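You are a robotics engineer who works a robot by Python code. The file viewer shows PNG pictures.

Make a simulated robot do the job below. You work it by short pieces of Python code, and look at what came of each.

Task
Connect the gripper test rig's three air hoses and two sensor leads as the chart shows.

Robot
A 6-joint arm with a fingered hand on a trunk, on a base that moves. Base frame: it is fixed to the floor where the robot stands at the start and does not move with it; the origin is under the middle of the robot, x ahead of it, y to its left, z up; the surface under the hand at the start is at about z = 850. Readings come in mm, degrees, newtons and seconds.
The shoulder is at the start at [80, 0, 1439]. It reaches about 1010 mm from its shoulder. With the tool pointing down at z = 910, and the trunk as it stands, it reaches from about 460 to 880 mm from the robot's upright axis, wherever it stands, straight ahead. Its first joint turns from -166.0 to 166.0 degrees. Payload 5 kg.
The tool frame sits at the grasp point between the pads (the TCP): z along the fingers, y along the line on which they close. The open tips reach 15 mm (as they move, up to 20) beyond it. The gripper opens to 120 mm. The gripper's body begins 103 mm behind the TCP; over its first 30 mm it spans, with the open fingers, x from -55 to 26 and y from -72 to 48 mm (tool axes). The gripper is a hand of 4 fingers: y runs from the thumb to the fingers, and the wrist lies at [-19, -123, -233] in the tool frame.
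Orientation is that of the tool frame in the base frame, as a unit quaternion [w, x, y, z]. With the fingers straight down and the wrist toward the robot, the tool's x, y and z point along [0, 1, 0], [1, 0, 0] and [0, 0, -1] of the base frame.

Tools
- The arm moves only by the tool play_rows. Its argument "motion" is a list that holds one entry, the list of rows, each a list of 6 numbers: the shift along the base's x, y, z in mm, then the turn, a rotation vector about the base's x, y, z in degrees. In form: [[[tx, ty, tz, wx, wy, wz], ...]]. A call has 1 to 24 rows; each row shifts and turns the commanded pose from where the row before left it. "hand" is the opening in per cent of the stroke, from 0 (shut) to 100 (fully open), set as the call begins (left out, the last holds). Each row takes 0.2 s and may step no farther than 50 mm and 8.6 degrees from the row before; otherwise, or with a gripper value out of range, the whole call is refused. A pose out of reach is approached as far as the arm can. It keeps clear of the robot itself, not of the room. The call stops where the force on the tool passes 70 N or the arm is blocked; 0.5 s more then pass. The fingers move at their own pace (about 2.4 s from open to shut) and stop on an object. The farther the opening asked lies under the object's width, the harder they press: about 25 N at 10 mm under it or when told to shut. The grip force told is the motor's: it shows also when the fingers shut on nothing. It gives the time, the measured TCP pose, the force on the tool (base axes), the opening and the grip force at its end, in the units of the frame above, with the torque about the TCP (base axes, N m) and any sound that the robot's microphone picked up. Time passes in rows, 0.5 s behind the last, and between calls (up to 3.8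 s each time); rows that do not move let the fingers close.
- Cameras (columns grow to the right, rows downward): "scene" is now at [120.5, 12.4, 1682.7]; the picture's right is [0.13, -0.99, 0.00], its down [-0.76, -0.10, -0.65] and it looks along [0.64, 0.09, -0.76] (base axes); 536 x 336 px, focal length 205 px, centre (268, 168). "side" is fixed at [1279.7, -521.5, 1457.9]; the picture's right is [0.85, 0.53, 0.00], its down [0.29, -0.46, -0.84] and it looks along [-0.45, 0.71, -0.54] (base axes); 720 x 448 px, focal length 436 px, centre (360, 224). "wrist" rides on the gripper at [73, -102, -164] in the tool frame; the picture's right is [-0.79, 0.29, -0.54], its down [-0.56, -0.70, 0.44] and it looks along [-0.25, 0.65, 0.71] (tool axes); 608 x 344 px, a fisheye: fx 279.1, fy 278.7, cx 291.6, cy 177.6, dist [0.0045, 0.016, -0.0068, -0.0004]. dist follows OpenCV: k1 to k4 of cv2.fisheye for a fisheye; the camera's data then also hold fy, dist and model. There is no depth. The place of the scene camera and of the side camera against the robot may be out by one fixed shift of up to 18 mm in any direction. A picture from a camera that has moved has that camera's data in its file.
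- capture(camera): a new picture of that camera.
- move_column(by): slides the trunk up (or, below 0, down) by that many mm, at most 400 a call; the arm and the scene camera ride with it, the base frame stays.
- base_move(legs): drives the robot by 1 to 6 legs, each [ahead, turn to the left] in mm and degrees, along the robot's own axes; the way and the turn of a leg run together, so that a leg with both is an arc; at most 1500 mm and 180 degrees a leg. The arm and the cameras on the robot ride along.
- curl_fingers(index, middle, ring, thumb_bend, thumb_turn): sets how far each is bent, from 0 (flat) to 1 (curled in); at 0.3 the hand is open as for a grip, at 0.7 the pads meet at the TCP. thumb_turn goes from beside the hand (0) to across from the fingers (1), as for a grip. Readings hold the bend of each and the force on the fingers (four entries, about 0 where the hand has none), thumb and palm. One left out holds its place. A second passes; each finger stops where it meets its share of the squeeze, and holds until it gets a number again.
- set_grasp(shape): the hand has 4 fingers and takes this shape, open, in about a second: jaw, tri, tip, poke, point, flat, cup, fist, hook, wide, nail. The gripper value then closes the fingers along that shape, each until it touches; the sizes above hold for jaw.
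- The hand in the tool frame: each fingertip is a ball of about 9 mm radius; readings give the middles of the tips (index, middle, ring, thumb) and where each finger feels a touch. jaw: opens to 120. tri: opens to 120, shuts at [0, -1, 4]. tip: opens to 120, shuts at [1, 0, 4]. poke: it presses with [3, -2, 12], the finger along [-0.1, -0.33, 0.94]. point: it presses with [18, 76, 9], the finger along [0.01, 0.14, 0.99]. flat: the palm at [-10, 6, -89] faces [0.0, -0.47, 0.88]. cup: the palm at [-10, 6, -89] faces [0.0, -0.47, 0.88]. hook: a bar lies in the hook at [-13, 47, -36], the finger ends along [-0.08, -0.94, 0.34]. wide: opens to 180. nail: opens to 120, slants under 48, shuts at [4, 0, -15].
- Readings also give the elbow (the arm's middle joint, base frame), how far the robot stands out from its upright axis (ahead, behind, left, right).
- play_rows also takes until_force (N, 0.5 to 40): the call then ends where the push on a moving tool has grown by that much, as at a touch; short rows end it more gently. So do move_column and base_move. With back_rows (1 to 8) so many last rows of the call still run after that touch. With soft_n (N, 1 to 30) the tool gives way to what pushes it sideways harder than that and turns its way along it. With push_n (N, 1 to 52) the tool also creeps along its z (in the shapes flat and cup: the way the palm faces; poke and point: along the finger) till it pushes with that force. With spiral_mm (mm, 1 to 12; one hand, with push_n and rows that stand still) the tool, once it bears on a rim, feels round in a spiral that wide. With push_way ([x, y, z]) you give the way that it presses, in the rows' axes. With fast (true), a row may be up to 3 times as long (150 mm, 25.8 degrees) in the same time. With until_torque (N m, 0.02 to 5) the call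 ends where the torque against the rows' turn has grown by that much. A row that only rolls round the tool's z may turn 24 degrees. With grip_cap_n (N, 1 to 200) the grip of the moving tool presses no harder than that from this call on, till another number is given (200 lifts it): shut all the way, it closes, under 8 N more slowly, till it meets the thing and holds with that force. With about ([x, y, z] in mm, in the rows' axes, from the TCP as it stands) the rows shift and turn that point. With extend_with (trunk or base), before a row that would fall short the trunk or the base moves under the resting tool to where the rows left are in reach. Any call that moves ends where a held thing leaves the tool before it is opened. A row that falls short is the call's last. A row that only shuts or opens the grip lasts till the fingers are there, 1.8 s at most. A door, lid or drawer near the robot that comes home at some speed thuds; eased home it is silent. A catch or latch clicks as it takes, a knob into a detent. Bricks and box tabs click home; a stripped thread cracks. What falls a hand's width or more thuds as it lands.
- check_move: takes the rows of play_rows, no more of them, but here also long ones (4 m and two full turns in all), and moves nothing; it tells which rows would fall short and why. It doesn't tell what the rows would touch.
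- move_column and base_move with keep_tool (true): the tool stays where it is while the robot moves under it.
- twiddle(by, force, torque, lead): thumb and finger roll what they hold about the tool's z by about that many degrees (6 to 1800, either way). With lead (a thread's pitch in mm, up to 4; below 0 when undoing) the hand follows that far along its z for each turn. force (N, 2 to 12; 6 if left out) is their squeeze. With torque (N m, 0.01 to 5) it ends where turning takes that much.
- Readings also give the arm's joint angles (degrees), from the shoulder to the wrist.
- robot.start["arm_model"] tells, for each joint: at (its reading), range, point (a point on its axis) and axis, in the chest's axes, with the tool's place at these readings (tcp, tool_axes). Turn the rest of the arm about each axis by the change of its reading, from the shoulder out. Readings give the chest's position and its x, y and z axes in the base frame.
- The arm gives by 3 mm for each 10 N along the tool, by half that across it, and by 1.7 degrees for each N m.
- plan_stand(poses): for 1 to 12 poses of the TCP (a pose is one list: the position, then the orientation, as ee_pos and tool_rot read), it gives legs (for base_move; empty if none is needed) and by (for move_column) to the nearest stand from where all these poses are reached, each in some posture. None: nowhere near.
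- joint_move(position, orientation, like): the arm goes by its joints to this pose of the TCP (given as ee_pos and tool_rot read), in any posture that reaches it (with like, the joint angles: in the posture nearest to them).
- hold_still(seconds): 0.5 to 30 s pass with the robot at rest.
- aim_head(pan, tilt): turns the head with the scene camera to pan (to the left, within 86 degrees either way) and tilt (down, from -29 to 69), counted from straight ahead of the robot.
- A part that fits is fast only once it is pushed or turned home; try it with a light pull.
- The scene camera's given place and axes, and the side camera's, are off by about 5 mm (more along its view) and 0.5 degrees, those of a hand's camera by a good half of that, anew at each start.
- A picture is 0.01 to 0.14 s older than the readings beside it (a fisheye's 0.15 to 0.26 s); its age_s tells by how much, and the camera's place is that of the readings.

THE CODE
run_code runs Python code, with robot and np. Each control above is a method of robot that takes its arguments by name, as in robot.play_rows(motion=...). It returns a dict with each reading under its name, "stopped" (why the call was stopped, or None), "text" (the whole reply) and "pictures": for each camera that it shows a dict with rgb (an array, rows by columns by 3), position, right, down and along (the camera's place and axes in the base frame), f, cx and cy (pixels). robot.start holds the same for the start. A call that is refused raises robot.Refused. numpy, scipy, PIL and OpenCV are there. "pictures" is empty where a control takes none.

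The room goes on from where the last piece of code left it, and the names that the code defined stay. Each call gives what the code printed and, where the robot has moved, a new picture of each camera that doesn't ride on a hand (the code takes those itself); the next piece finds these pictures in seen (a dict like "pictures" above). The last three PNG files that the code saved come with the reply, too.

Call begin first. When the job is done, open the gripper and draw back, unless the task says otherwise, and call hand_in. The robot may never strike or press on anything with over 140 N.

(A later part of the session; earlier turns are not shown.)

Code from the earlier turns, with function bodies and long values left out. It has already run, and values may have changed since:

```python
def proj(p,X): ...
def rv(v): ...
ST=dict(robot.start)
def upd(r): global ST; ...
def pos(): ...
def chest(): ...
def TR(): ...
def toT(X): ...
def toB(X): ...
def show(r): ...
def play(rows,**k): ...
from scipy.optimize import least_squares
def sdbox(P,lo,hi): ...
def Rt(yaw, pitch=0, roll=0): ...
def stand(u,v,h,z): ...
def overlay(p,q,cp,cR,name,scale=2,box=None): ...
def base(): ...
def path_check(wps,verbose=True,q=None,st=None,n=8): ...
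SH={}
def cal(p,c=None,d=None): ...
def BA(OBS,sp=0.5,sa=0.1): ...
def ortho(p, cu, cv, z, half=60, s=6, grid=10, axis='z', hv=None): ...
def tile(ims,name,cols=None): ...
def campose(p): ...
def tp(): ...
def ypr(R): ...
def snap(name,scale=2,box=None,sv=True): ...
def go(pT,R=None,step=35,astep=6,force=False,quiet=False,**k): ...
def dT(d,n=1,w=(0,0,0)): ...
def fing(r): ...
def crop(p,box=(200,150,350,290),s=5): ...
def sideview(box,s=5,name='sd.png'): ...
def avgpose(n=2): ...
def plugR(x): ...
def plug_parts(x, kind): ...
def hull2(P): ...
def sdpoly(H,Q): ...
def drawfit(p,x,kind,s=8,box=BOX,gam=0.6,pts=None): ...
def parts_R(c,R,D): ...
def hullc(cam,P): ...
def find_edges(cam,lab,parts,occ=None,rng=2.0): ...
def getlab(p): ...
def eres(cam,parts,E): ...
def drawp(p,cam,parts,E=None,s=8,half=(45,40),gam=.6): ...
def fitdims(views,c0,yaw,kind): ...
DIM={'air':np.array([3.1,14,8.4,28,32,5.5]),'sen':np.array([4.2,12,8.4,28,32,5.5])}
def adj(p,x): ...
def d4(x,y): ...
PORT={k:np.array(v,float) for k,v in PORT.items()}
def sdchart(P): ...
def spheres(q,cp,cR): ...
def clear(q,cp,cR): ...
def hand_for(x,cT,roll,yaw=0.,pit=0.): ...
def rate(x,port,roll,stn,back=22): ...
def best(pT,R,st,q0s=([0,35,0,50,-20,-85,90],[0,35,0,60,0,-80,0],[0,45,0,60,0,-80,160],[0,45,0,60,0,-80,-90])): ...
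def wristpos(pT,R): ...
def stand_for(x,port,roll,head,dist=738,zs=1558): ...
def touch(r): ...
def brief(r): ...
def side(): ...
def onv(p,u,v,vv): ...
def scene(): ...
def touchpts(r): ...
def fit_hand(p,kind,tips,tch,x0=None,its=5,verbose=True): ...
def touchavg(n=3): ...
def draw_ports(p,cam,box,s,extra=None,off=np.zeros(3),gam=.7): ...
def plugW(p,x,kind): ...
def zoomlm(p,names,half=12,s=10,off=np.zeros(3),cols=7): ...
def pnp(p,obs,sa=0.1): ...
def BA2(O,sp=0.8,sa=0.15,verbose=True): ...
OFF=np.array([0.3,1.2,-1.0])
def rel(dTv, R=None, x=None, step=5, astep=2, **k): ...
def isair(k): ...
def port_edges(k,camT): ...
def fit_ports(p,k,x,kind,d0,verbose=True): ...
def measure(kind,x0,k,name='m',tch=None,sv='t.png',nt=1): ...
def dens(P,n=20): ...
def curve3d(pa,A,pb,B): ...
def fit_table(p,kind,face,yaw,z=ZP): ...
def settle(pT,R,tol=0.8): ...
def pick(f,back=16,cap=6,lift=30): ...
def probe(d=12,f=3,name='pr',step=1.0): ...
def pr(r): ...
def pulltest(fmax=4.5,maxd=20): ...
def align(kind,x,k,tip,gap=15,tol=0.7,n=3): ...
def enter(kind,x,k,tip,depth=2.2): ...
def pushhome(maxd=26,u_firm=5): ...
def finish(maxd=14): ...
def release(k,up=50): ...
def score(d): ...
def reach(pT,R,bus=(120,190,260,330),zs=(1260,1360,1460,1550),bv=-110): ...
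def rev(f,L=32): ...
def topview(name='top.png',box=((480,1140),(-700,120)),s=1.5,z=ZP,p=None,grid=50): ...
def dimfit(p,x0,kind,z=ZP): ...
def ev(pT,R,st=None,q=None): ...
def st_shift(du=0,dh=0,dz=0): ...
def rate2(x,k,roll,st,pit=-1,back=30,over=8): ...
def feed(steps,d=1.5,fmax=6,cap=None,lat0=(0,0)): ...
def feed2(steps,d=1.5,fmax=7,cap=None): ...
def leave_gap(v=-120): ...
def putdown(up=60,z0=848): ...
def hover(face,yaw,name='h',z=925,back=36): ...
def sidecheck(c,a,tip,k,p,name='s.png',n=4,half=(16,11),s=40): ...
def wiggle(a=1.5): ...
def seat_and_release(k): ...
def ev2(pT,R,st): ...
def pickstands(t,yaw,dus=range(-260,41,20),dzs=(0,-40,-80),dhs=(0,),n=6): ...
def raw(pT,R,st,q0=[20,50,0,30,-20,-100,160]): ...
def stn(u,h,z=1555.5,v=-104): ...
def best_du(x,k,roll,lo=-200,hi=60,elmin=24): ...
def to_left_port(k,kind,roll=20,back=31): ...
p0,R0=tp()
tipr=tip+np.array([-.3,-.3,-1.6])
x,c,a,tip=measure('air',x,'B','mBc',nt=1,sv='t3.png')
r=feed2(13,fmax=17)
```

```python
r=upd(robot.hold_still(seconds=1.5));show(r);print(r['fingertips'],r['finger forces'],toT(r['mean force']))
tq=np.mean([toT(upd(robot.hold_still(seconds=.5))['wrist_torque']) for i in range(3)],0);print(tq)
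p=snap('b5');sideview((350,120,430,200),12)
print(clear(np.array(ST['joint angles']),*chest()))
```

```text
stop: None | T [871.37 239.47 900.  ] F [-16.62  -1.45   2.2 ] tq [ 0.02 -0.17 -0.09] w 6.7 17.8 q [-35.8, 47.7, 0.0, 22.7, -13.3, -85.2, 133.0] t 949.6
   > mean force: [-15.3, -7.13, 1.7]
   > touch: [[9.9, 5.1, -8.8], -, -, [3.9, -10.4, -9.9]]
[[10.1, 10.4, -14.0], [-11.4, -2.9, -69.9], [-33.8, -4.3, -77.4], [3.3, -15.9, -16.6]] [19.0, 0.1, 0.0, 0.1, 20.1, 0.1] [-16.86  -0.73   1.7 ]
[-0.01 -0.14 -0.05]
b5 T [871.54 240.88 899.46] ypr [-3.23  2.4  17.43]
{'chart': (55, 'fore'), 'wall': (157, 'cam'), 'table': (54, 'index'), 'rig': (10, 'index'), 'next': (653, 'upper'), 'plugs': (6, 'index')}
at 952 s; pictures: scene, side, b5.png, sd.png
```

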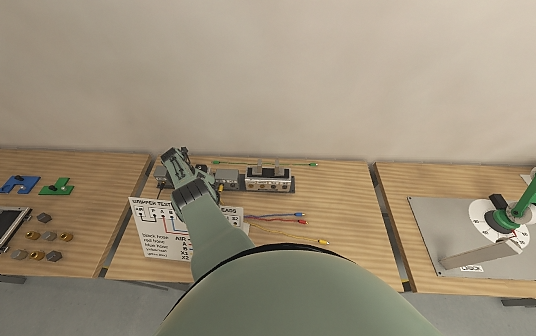

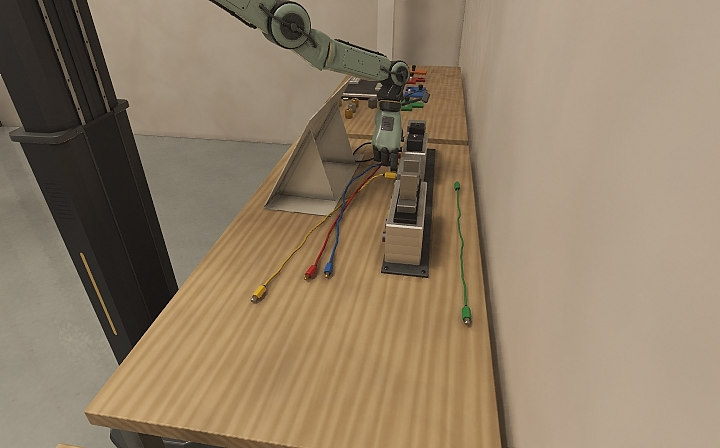

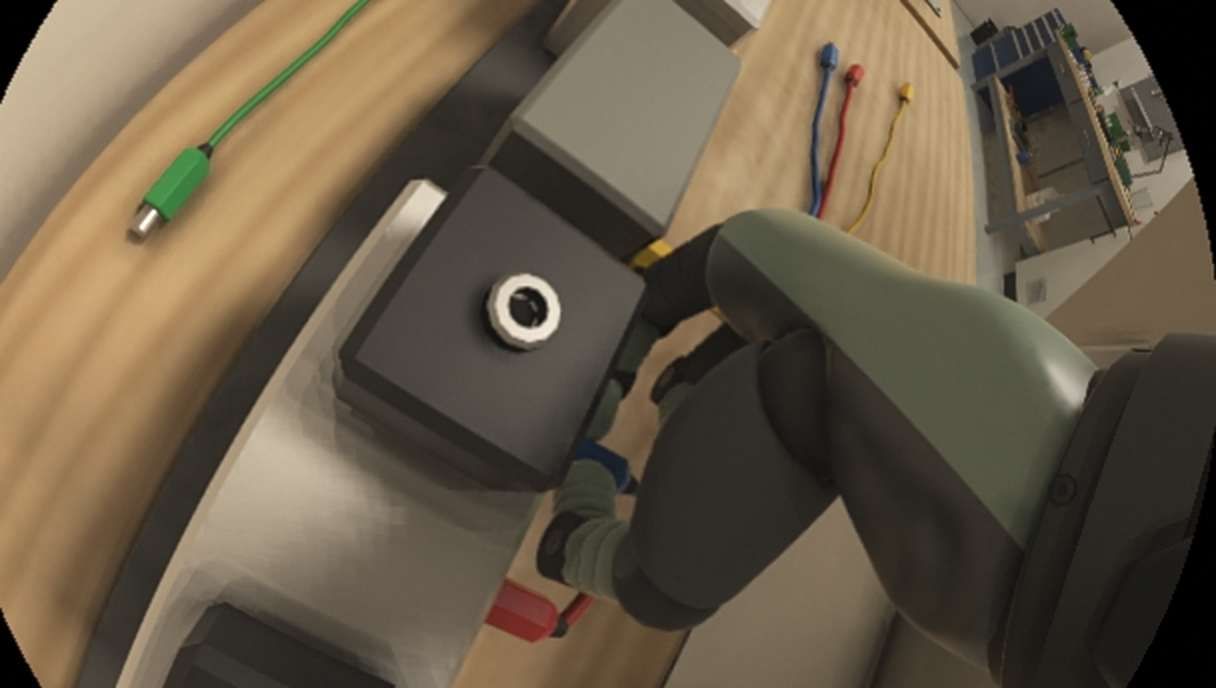

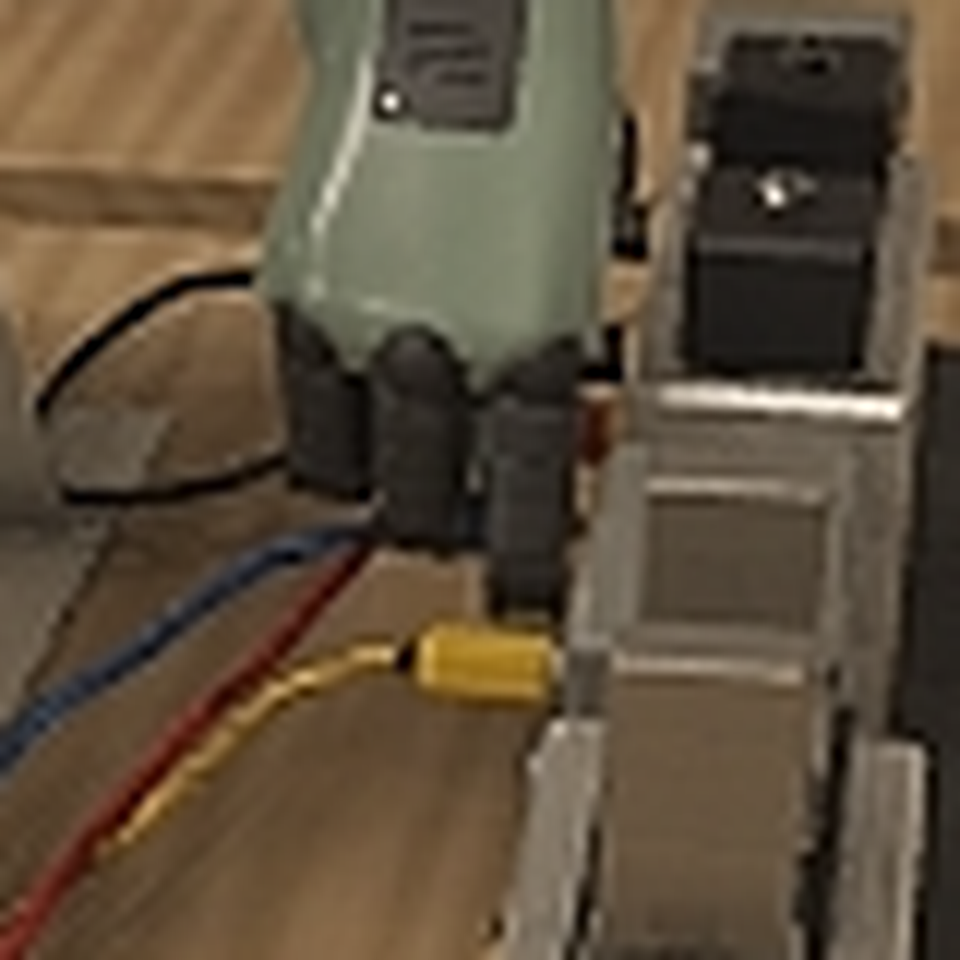

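```python
def unload(tol=2.5,n=6):
    for i in range(n):
        m=toT(upd(robot.hold_still(seconds=.5))['mean force'])
        if abs(m[0])<tol: break
        r=play(dT([np.clip(0.4*m[0],-3,3),0,0],1)+[[0]*6]*2);pr(r)
unload()
r=play([[0]*6]*4,hand=18,grip_cap_n=200);pr(r);brief(r)
p=snap('b6',sv=False);i0=crop(p,(220,170,340,280),5)
r=play([[0]*6]*8,hand=0,grip_cap_n=15);pr(r);brief(r)
p=snap('b7',sv=False);tile([i0,crop(p,(220,170,340,280),5)],'t2.png');sideview((360,135,410,185),16)
```

```text
u 871.4 F [-9.73  0.62 -0.89] w 6.3 18.0 ff [18.3, 0.1, 0.0, 0.1, 18.8, 0.0] ['touch: [[11.7, 5.0, -7.8], -, -, [6.3, -10.1, -8.5]]']
u 870.9 F [-3.85  0.95 -0.67] w 6.3 17.7 ff [18.2, 0.0, 0.0, 0.1, 19.4, 0.0] ['touch: [[12.3, 5.0, -7.8], -, -, [7.5, -10.2, -8.8]]']
u 869.4 F [-1.71  0.6  -1.94] w 6.1 18.1 ff [18.3, 0.0, 0.0, 0.0, 18.6, 0.0] ['touch: [[12.7, 4.7, -7.6], -, -, [7.0, -10.6, -8.7]]']
u 871.7 F [-0.37  0.   -0.1 ] w 22.2 0.0 ff [0.0, 0.0, 0.0, 0.1, 0.0, 0.1] []
957.5 w 22.2 0.0 I [4.3, 19.7, -15.3] T [3.0, -21.0, -15.8] [] 0.0 0.0 None
b6 T [871.19 240.47 901.32] ypr [-3.02  2.2  17.64]
u 871.8 F [-0.08 -0.11  0.03] w 8.5 15.5 ff [12.2, 0.0, 0.0, 0.1, 12.3, 0.0] ['touch: [[-0.3, 4.9, -7.9], -, -, [-0.9, -10.0, -7.9]]']
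960.6 w 8.5 15.5 I [5.0, 11.6, -13.8] T [2.3, -17.5, -17.9] ['touch: [[-0.3, 4.9, -7.9], -, -, [-0.9, -10.0, -7.9]]'] 12.2 12.3 None
b7 T [871.34 240.5  901.17] ypr [-3.03  2.18 17.66]
at 961 s; pictures: scene, side, t2.png, sd.png
```

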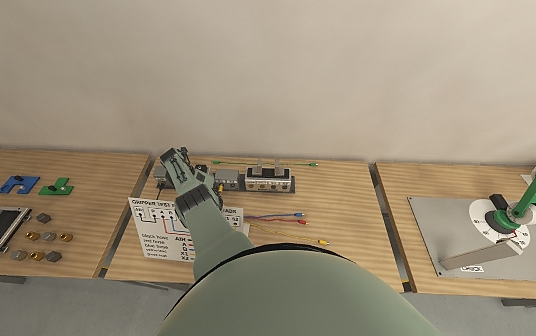

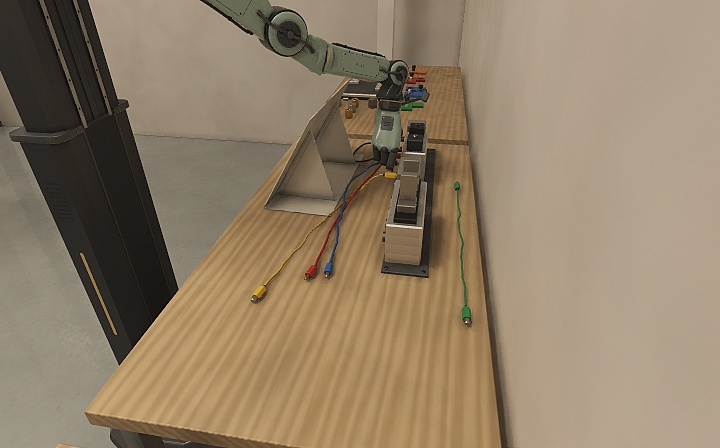

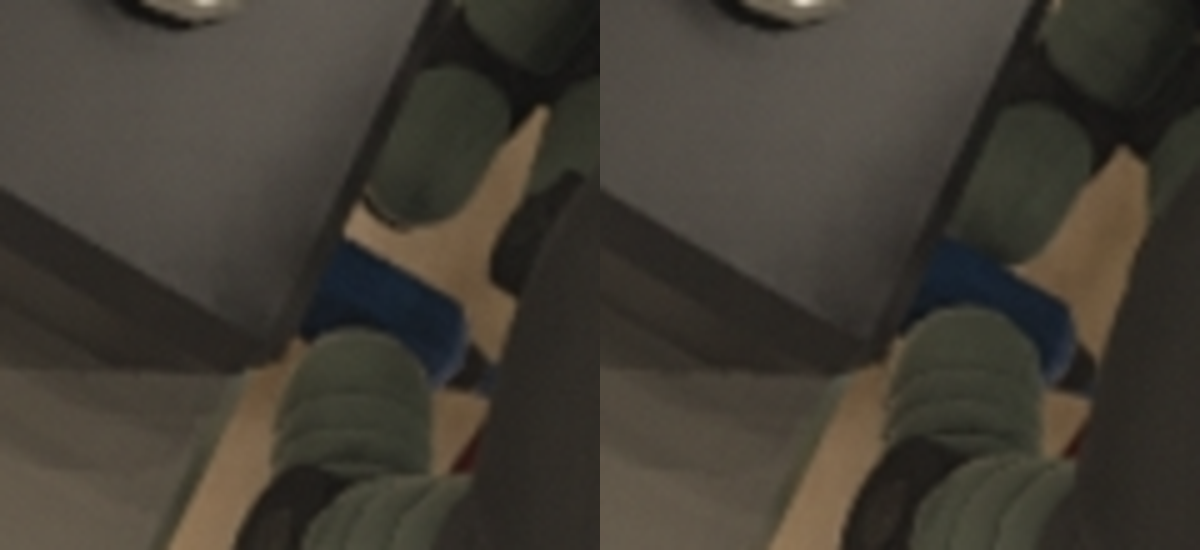

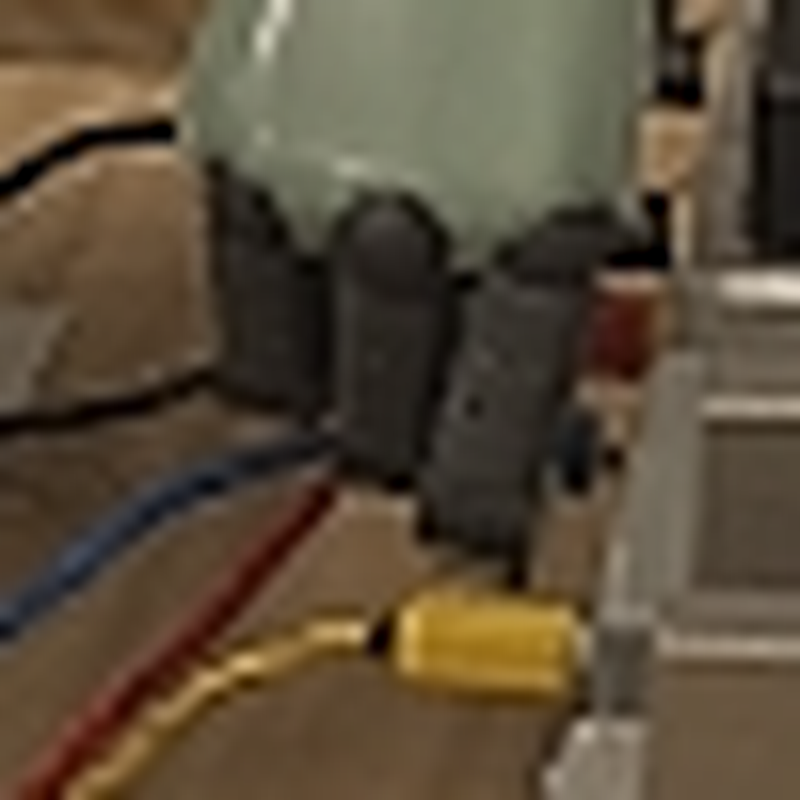

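```python
r=play([[0]*6]*2,grip_cap_n=16.5);pr(r)
r=feed2(14,fmax=18)
if 'heard' in r['text']:
    if seat_and_release('B'): p=snap('b5')
```

```text
u 871.8 F [ 0.7   0.12 -0.05] w 8.5 16.9 ff [13.6, 0.0, 0.1, 0.0, 14.0, 0.1] ['touch: [[0.0, 5.0, -7.8], -, -, [-1.1, -10.4, -7.7]]']
u 872.0 F [-2.44 -0.33  0.13] w 8.4 16.7 ff [14.2, 0.0, 0.0, 0.0, 13.4, 0.0] ['touch: [[-0.1, 5.1, -8.8], -, -, [-1.3, -9.6, -8.8]]']
u 871.2 F [-4.75  0.19  0.49] w 8.3 16.4 ff [14.6, 0.1, 0.1, 0.0, 13.7, 0.0] ['touch: [[0.4, 5.6, -8.0], -, -, [-0.7, -8.7, -9.8]]']
u 871.6 F [-7.   -0.81  0.12] w 7.7 16.0 ff [15.1, 0.0, 0.0, 0.0, 14.2, 0.0] ['touch: [[1.1, 5.2, -8.8], -, -, [-0.9, -8.4, -8.5]]']
u 874.8 F [-9.48  0.08  0.02] w 7.5 16.5 ff [14.3, 0.1, 0.0, 0.0, 15.0, 0.0] ['touch: [[0.7, 6.8, -9.0], -, -, [-2.2, -9.6, -9.3]]']
u 875.3 F [-10.21  -0.11   0.12] w 7.8 16.6 ff [14.6, 0.0, 0.0, 0.0, 15.5, 0.0] ['touch: [[1.0, 6.1, -8.5], -, -, [-0.8, -8.8, -9.7]]']
u 876.1 F [-11.84  -0.94  -0.07] w 7.8 16.6 ff [15.4, 0.0, 0.2, 0.0, 14.6, 0.1] ['touch: [[0.7, 5.6, -8.0], -, -, [-0.9, -8.8, -10.3]]']
u 877.2 F [-12.47   0.4    0.1 ] w 7.9 17.0 ff [14.8, 0.1, 0.1, 0.0, 16.1, 0.1] ['touch: [[1.4, 6.3, -7.4], -, -, [-1.0, -8.5, -10.4]]']
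u 878.0 F [-13.01   0.71  -0.08] w 7.9 16.4 ff [14.4, 0.0, 0.0, 0.1, 15.2, 0.0] ['touch: [[1.4, 5.4, -7.6], -, -, [0.9, -9.3, -9.6]]']
u 880.5 F [-10.86   1.36  -0.82] w 7.9 16.3 ff [14.0, 0.0, 0.1, 0.0, 15.4, 0.1] ['touch: [[1.4, 5.2, -7.8], -, -, [0.5, -9.8, -10.4]]']
u 880.6 F [-10.99   1.16  -2.3 ] w 7.9 16.8 ff [13.9, 0.0, 0.1, 0.1, 14.5, 0.0] ['touch: [[0.5, 6.1, -7.6], -, -, [0.8, -8.9, -9.9]]']
u 880.6 F [-10.77   1.43  -2.1 ] w 7.9 16.9 ff [13.9, 0.0, 0.0, 0.0, 14.6, 0.0] ['touch: [[0.5, 5.9, -8.1], -, -, [1.2, -8.9, -9.7]]', 'out of reach, approached as far as the arm can: row 1 (row 1: the arm is stretched; short by 3.0 mm and 0.0 degrees)']
u 881.0 F [-11.13   1.01  -2.33] w 7.9 16.9 ff [13.8, 0.0, 0.1, 0.0, 14.1, 0.0] ['touch: [[0.9, 6.3, -8.9], -, -, [1.0, -10.5, -10.8]]']
u 881.0 F [-10.23   0.12  -2.8 ] w 7.9 16.5 ff [13.8, 0.0, 0.1, 0.0, 14.1, 0.0] ['touch: [[1.4, 5.5, -8.4], -, -, [1.1, -9.2, -9.9]]', 'out of reach, approached as far as the arm can: row 1 (row 1: the arm is stretched; short by 3.0 mm and 0.0 degrees)']
u 881.2 F [-10.46   2.18  -1.18] w 7.5 16.4 ff [13.7, 0.0, 0.0, 0.0, 15.7, 0.1] ['touch: [[0.3, 4.9, -7.7], -, -, [1.0, -10.1, -9.6]]']
at 975 s; pictures: scene, side, t.png
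```

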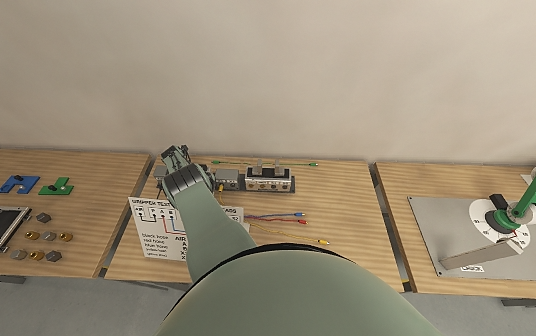

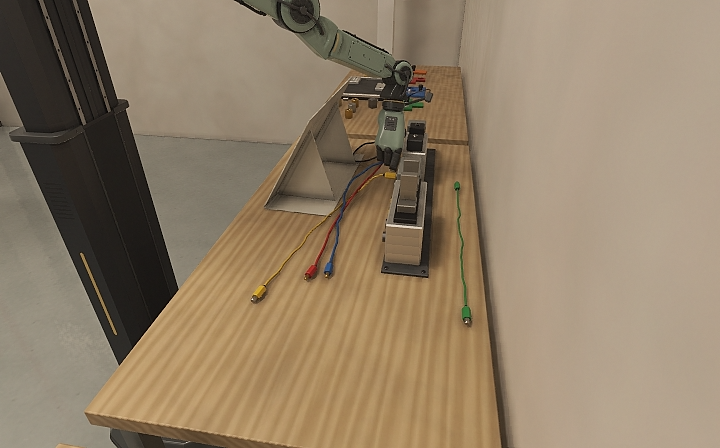

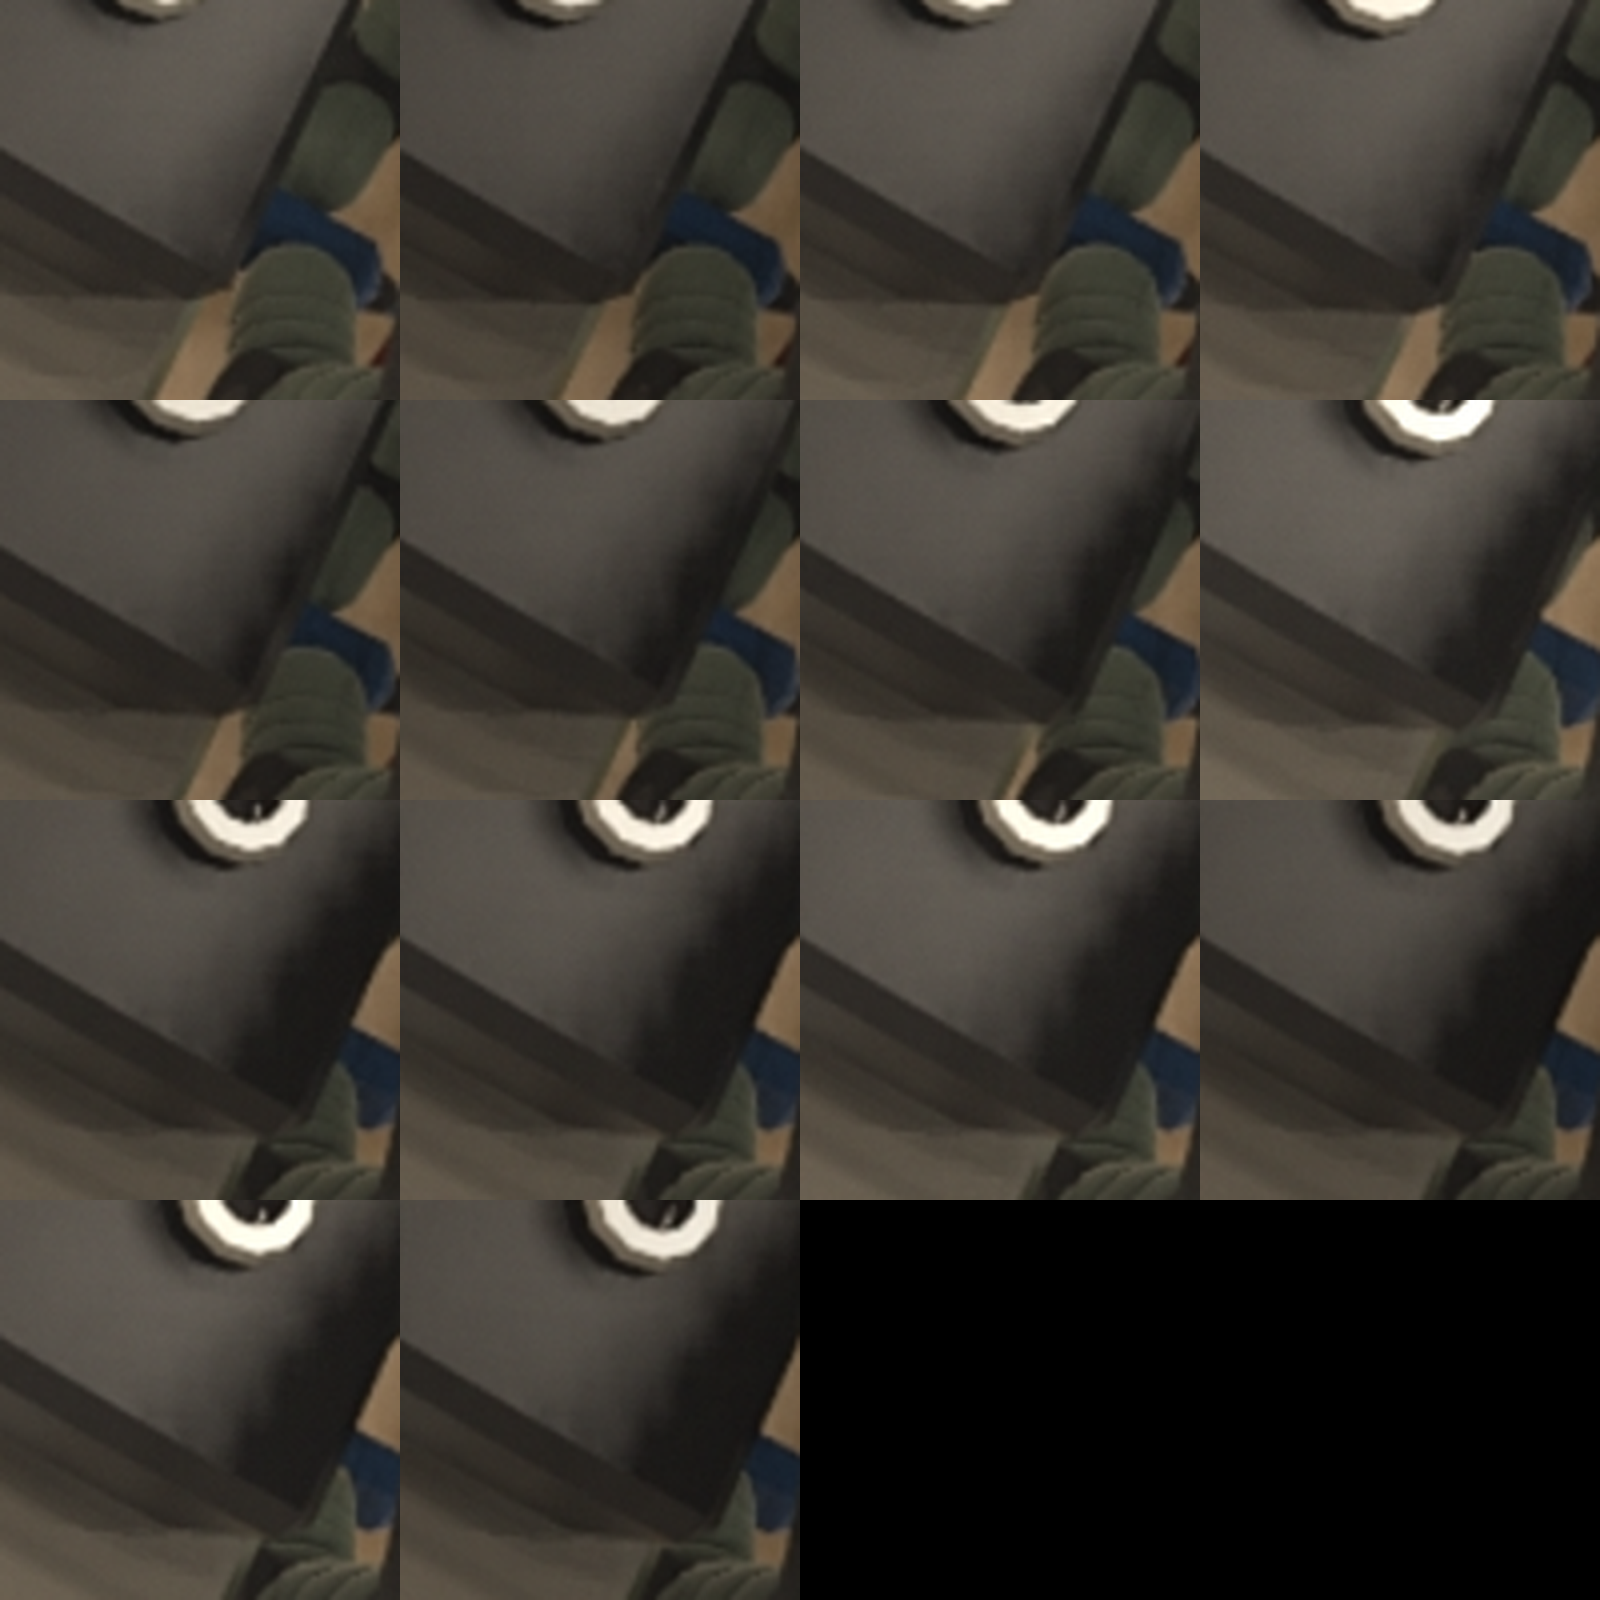

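```python
unload(n=8)
r=play([[0]*6]*4,hand=19,grip_cap_n=200);pr(r);show(r)
p0,R0=tp();t=toT(p0);print(t)
r=play(dT([848-t[0],0,6],8));show(r)
r=upd(robot.base_move(legs=[[16,0]],keep_tool=True));show(r)
p=snap('b8');i0=draw_ports(p,cal(p),(170,140,330,300),6)
sideview((360,135,410,185),16);i0.save('t.png')
```

```text
u 881.2 F [-7.14  3.14  0.15] w 7.4 16.4 ff [14.0, 0.0, 0.1, 0.0, 15.7, 0.0] ['touch: [[1.3, 5.0, -8.0], -, -, [2.0, -9.9, -9.5]]']
u 880.8 F [-1.61  2.29 -0.77] w 7.1 16.3 ff [14.5, 0.0, 0.0, 0.1, 15.0, 0.0] ['touch: [[0.9, 4.9, -8.4], -, -, [2.0, -9.8, -8.6]]']
u 879.8 F [-0.07  0.96 -0.53] w 23.9 0.0 ff [0.0, 0.0, 0.0, 0.1, 0.1, 0.1] []
stop: None | T [879.84 239.53 903.3 ] F [-0.44  0.51 -0.6 ] tq [ 0.01 -0.02  0.03] w 23.9 0.0 q [-35.3, 48.6, 0.0, 21.7, -13.5, -84.7, 132.6] t 980.2
   > mean force: [-0.43, 0.86, -0.53]
   > joints allow a turn about the tool's z of: [0.0, -190.0]
[880.04 241.04 902.72]
stop: None | T [847.83 240.13 908.  ] F [ 0.9 -0.7 -0.4] tq [-0.    0.02 -0.03] w 23.8 0.1 q [-37.2, 38.2, 0.0, 43.3, -13.0, -96.0, 131.9] t 982.2
   > joints allow a turn about the tool's z of: [20.0, -210.0]
stop: None | T [846.92 238.99 909.2 ] F [-0.2  0.3  1. ] tq [ 0.    0.01 -0.01] w 23.8 0.1 q [-38.1, 35.1, 0.0, 48.9, -12.8, -98.7, 132.1] t 983.4
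b8 T [845.73 240.2  909.05] ypr [-3.05  2.15 17.65]
at 984 s; pictures: scene, side, b8.png, sd.png, t.png
```

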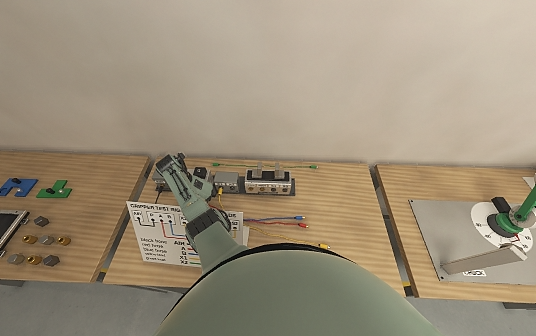

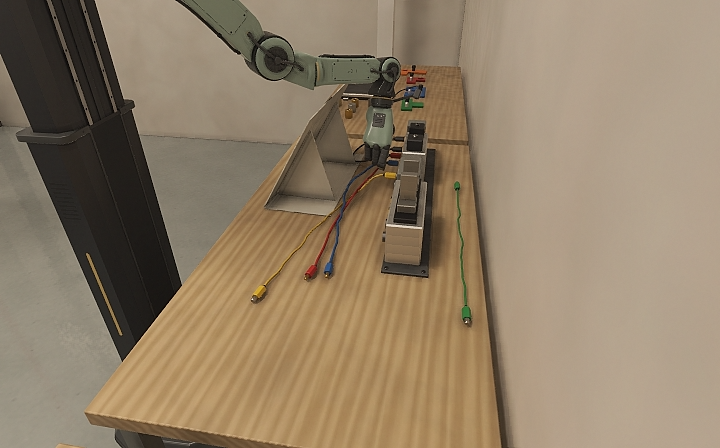

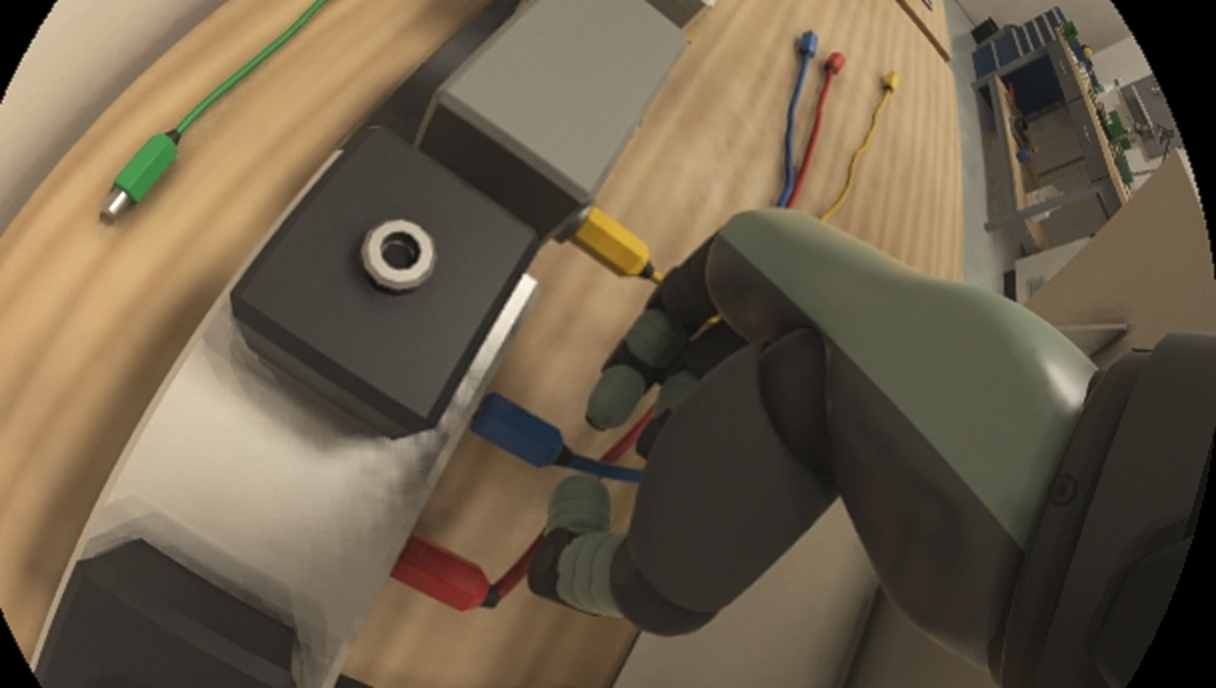

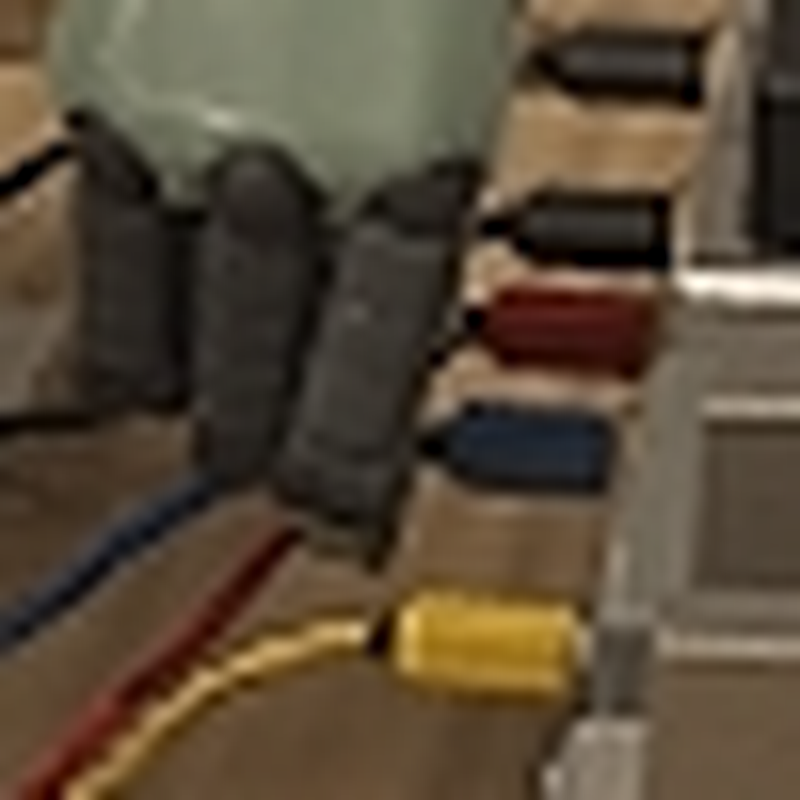

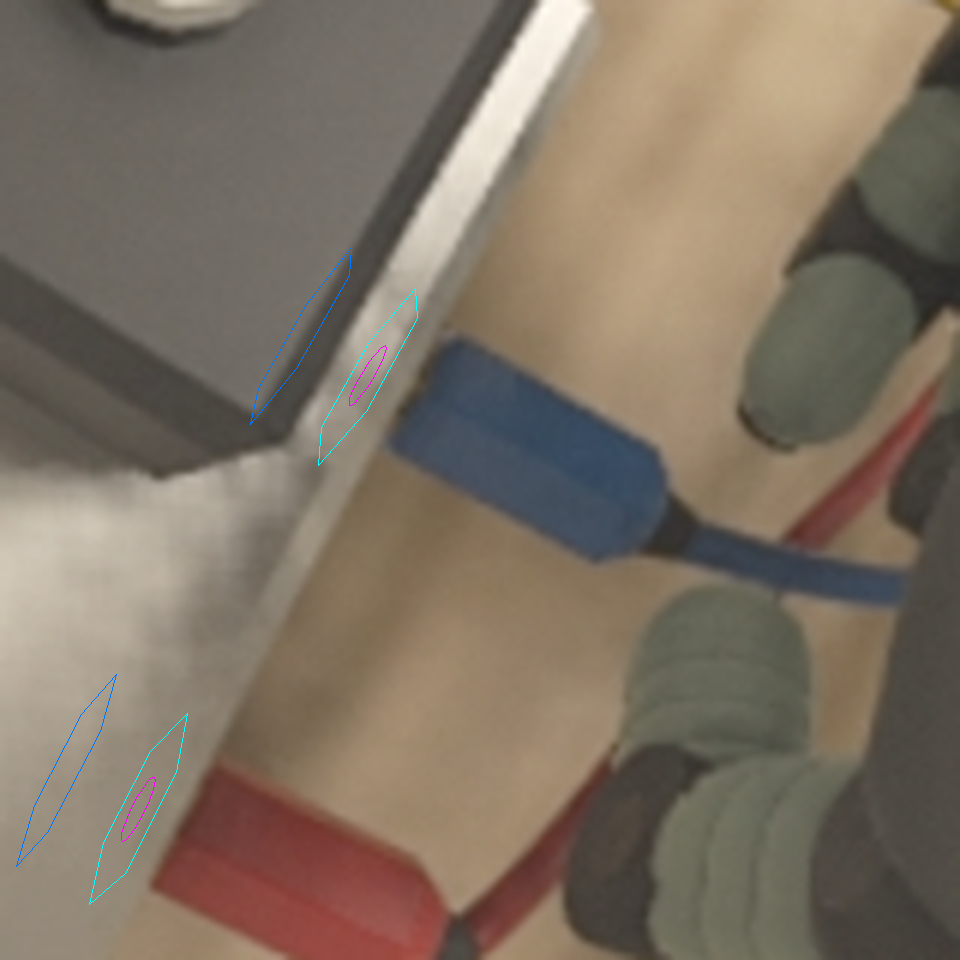

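```python
def fit_seated(p,k,kind,u0=None,s=7):
    cam=cal(p);lab=getlab(p);d=toT(p.get('ee',p['tp'])-p['tp'])/2+OFF;best_=None
    P=lambda x:parts_R(toB(PORT[k]-d+[x[0],x[1],0]),TR()@rv([0,0,x[2]])@rv([x[3],0,0]),DIM[kind])
    for g in ((0,-4) if u0 is None else (u0,)):
      for ro in (0,20,40):
        x=np.array([g,0,0,ro],float)
        for rng in (3.5,2.5,1.5,1.2):
            pp=P(x);hf=proj(cam,pp['face']).mean(0)
            E=find_edges(cam,lab,pp,lambda Q:np.linalg.norm(Q-hf,axis=1)<15,rng);E.pop('tip');xx=x.copy()
            x=least_squares(lambda x:np.r_[eres(cam,P(x),E)/.3,(x-xx)/[5,3,3,20]],x,loss='soft_l1',max_nfev=10).x
        r=sdpoly(hullc(cam,P(x)['body']),E['body'][0]);sc=(np.exp(-r**2/.3)*E['body'][1]).sum()
        if best_ is None or sc>best_[0]: best_=(sc,x,E)
    sc,x,E=best_;print(k,'face-port u %.1f dv %.1f yaw %.1f roll %.0f'%tuple(x),'score',round(sc))
    E['tip']=(np.zeros((0,2)),np.zeros(0));return x,drawp(p,cam,P(x),E,s=s)
p['ee']=pos()
tile([fit_seated(p,k,kd,s=6)[1] for k,kd in (('A','air'),('B','air'),('X1','sen'))],'t.png')
```

```text
A face-port u -2.9 dv -0.6 yaw -0.5 roll 19 score 76
B face-port u -4.9 dv -1.1 yaw 1.5 roll 13 score 72
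X1 face-port u -4.1 dv -2.2 yaw 1.5 roll 21 score 54
at 984 s; pictures: t.png
```

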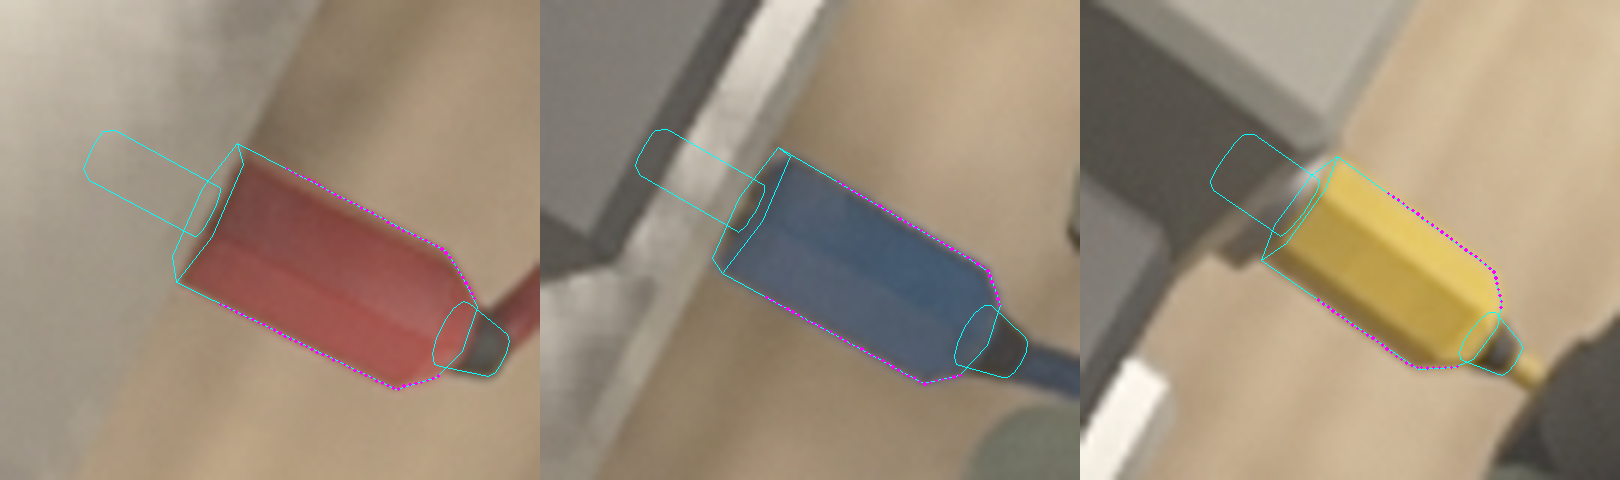

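```python
p0,R0=tp();t=toT((p0+pos())/2)
r=play(dT(np.array([870,241.0,900.5])-t,8)+[[0]*6]*2);pr(r)
r=play([[0]*6]*6,hand=0,grip_cap_n=14);m=pr(r)
r=play(dT([0,np.clip(.4*m[1],-1,1),np.clip(.4*m[2],-1,1)],1)+[[0]*6]*2,grip_cap_n=40);pr(r)
r=feed2(10,d=2,fmax=23)
if 'heard' in r['text']:
    if seat_and_release('B'): p=snap('b9')
```

```text
u 871.7 F [ 0.25 -0.04 -0.4 ] w 23.8 0.1 ff [0.1, 0.0, 0.0, 0.1, 0.1, 0.0] []
u 871.7 F [-0.25 -0.81  0.11] w 8.0 13.5 ff [13.0, 0.0, 0.0, 0.0, 12.2, 0.0] ['touch: [[1.0, 5.9, -8.3], -, -, [0.0, -10.0, -8.3]]']
u 869.5 F [-0.65 -1.58  0.73] w 7.6 24.0 ff [20.3, 0.1, 0.1, 0.0, 19.0, 0.0] ['touch: [[7.4, 5.6, -10.6], -, -, [3.4, -10.6, -8.5]]']
u 872.2 F [ 1.73 -0.49  2.4 ] w 6.6 24.7 ff [26.0, 0.1, 0.1, 0.1, 26.0, 0.1] ['touch: [[1.7, 5.2, -8.5], -, -, [-1.8, -10.3, -9.4]]']
u 872.3 F [-4.59 -0.75  1.28] w 6.6 25.3 ff [25.3, 0.0, 0.0, 0.1, 25.7, 0.0] ['touch: [[0.9, 5.4, -8.2], -, -, [-2.5, -9.5, -9.3]]']
u 873.7 F [-8.45 -0.51  1.19] w 6.6 25.3 ff [24.2, 0.1, 0.0, 0.0, 24.4, 0.0] ['touch: [[1.5, 5.9, -7.4], -, -, [-1.0, -10.2, -8.8]]']
u 874.1 F [-10.06  -0.71   0.86] w 6.6 25.0 ff [23.9, 0.0, 0.1, 0.0, 24.4, 0.0] ['touch: [[1.1, 5.4, -8.1], -, -, [-0.9, -10.1, -9.1]]']
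u 876.0 F [-12.4   -0.32   0.62] w 6.6 25.3 ff [23.7, 0.1, 0.0, 0.1, 25.1, 0.1] ['touch: [[0.5, 4.4, -7.3], -, -, [-1.4, -10.5, -9.9]]', 'heard: snap']
u 875.9 F [-12.15   0.19   1.46] w 6.6 25.1 ff [23.9, 0.1, 0.0, 0.0, 25.0, 0.0] ['touch: [[0.9, 5.0, -8.0], -, -, [-0.1, -9.8, -9.8]]']
u 876.0 F [-10.85   0.1    1.68] w 6.6 25.1 ff [24.1, 0.0, 0.0, 0.1, 25.2, 0.0] ['touch: [[1.1, 4.2, -7.5], -, -, [0.5, -10.8, -10.3]]']
u 875.8 F [-7.45  0.21  0.76] w 6.6 24.6 ff [24.3, 0.1, 0.0, 0.0, 25.0, 0.1] ['touch: [[0.6, 4.7, -7.8], -, -, [-0.5, -10.2, -9.4]]']
u 875.7 F [-2.3   1.52 -0.39] w 6.6 25.4 ff [24.5, 0.1, 0.0, 0.0, 24.8, 0.0] ['touch: [[0.7, 5.5, -8.3], -, -, [-0.1, -10.6, -9.2]]']
u 874.7 F [ 1.03  1.71 -0.78] w 6.6 25.5 ff [24.2, 0.1, 0.1, 0.0, 24.7, 0.0] ['touch: [[1.6, 4.5, -7.3], -, -, [0.7, -9.5, -9.5]]']
u 873.2 F [ 2.62  1.11 -0.96] w 6.6 25.0 ff [24.2, 0.1, 0.0, 0.1, 24.7, 0.0] ['touch: [[2.4, 5.3, -8.1], -, -, [2.0, -10.2, -9.1]]']
u 872.8 F [4.91 2.2  0.19] w 6.6 24.6 ff [23.8, 0.0, 0.0, 0.0, 25.0, 0.0] ['touch: [[2.1, 5.0, -7.8], -, -, [2.9, -10.8, -9.2]]']
u 872.8 F [ 2.94  1.72 -1.07] w 6.5 25.5 ff [23.2, 0.0, 0.0, 0.0, 24.6, 0.1] ['touch: [[1.4, 4.9, -7.7], -, -, [3.0, -9.6, -9.3]]']
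holds True
u 872.4 F [ 0.58  0.28 -0.24] w 25.2 0.1 ff [0.1, 0.1, 0.1, 0.0, 0.0, 0.0] []
u 849.4 F [0.08 0.18 0.  ] w 24.8 0.1 ff [0.0, 0.0, 0.0, 0.0, 0.0, 0.0] []
b9 T [848.5  241.68 958.06] ypr [-3.07  2.18 17.56]
at 1005 s; pictures: scene, side, t.png, b9.png
```

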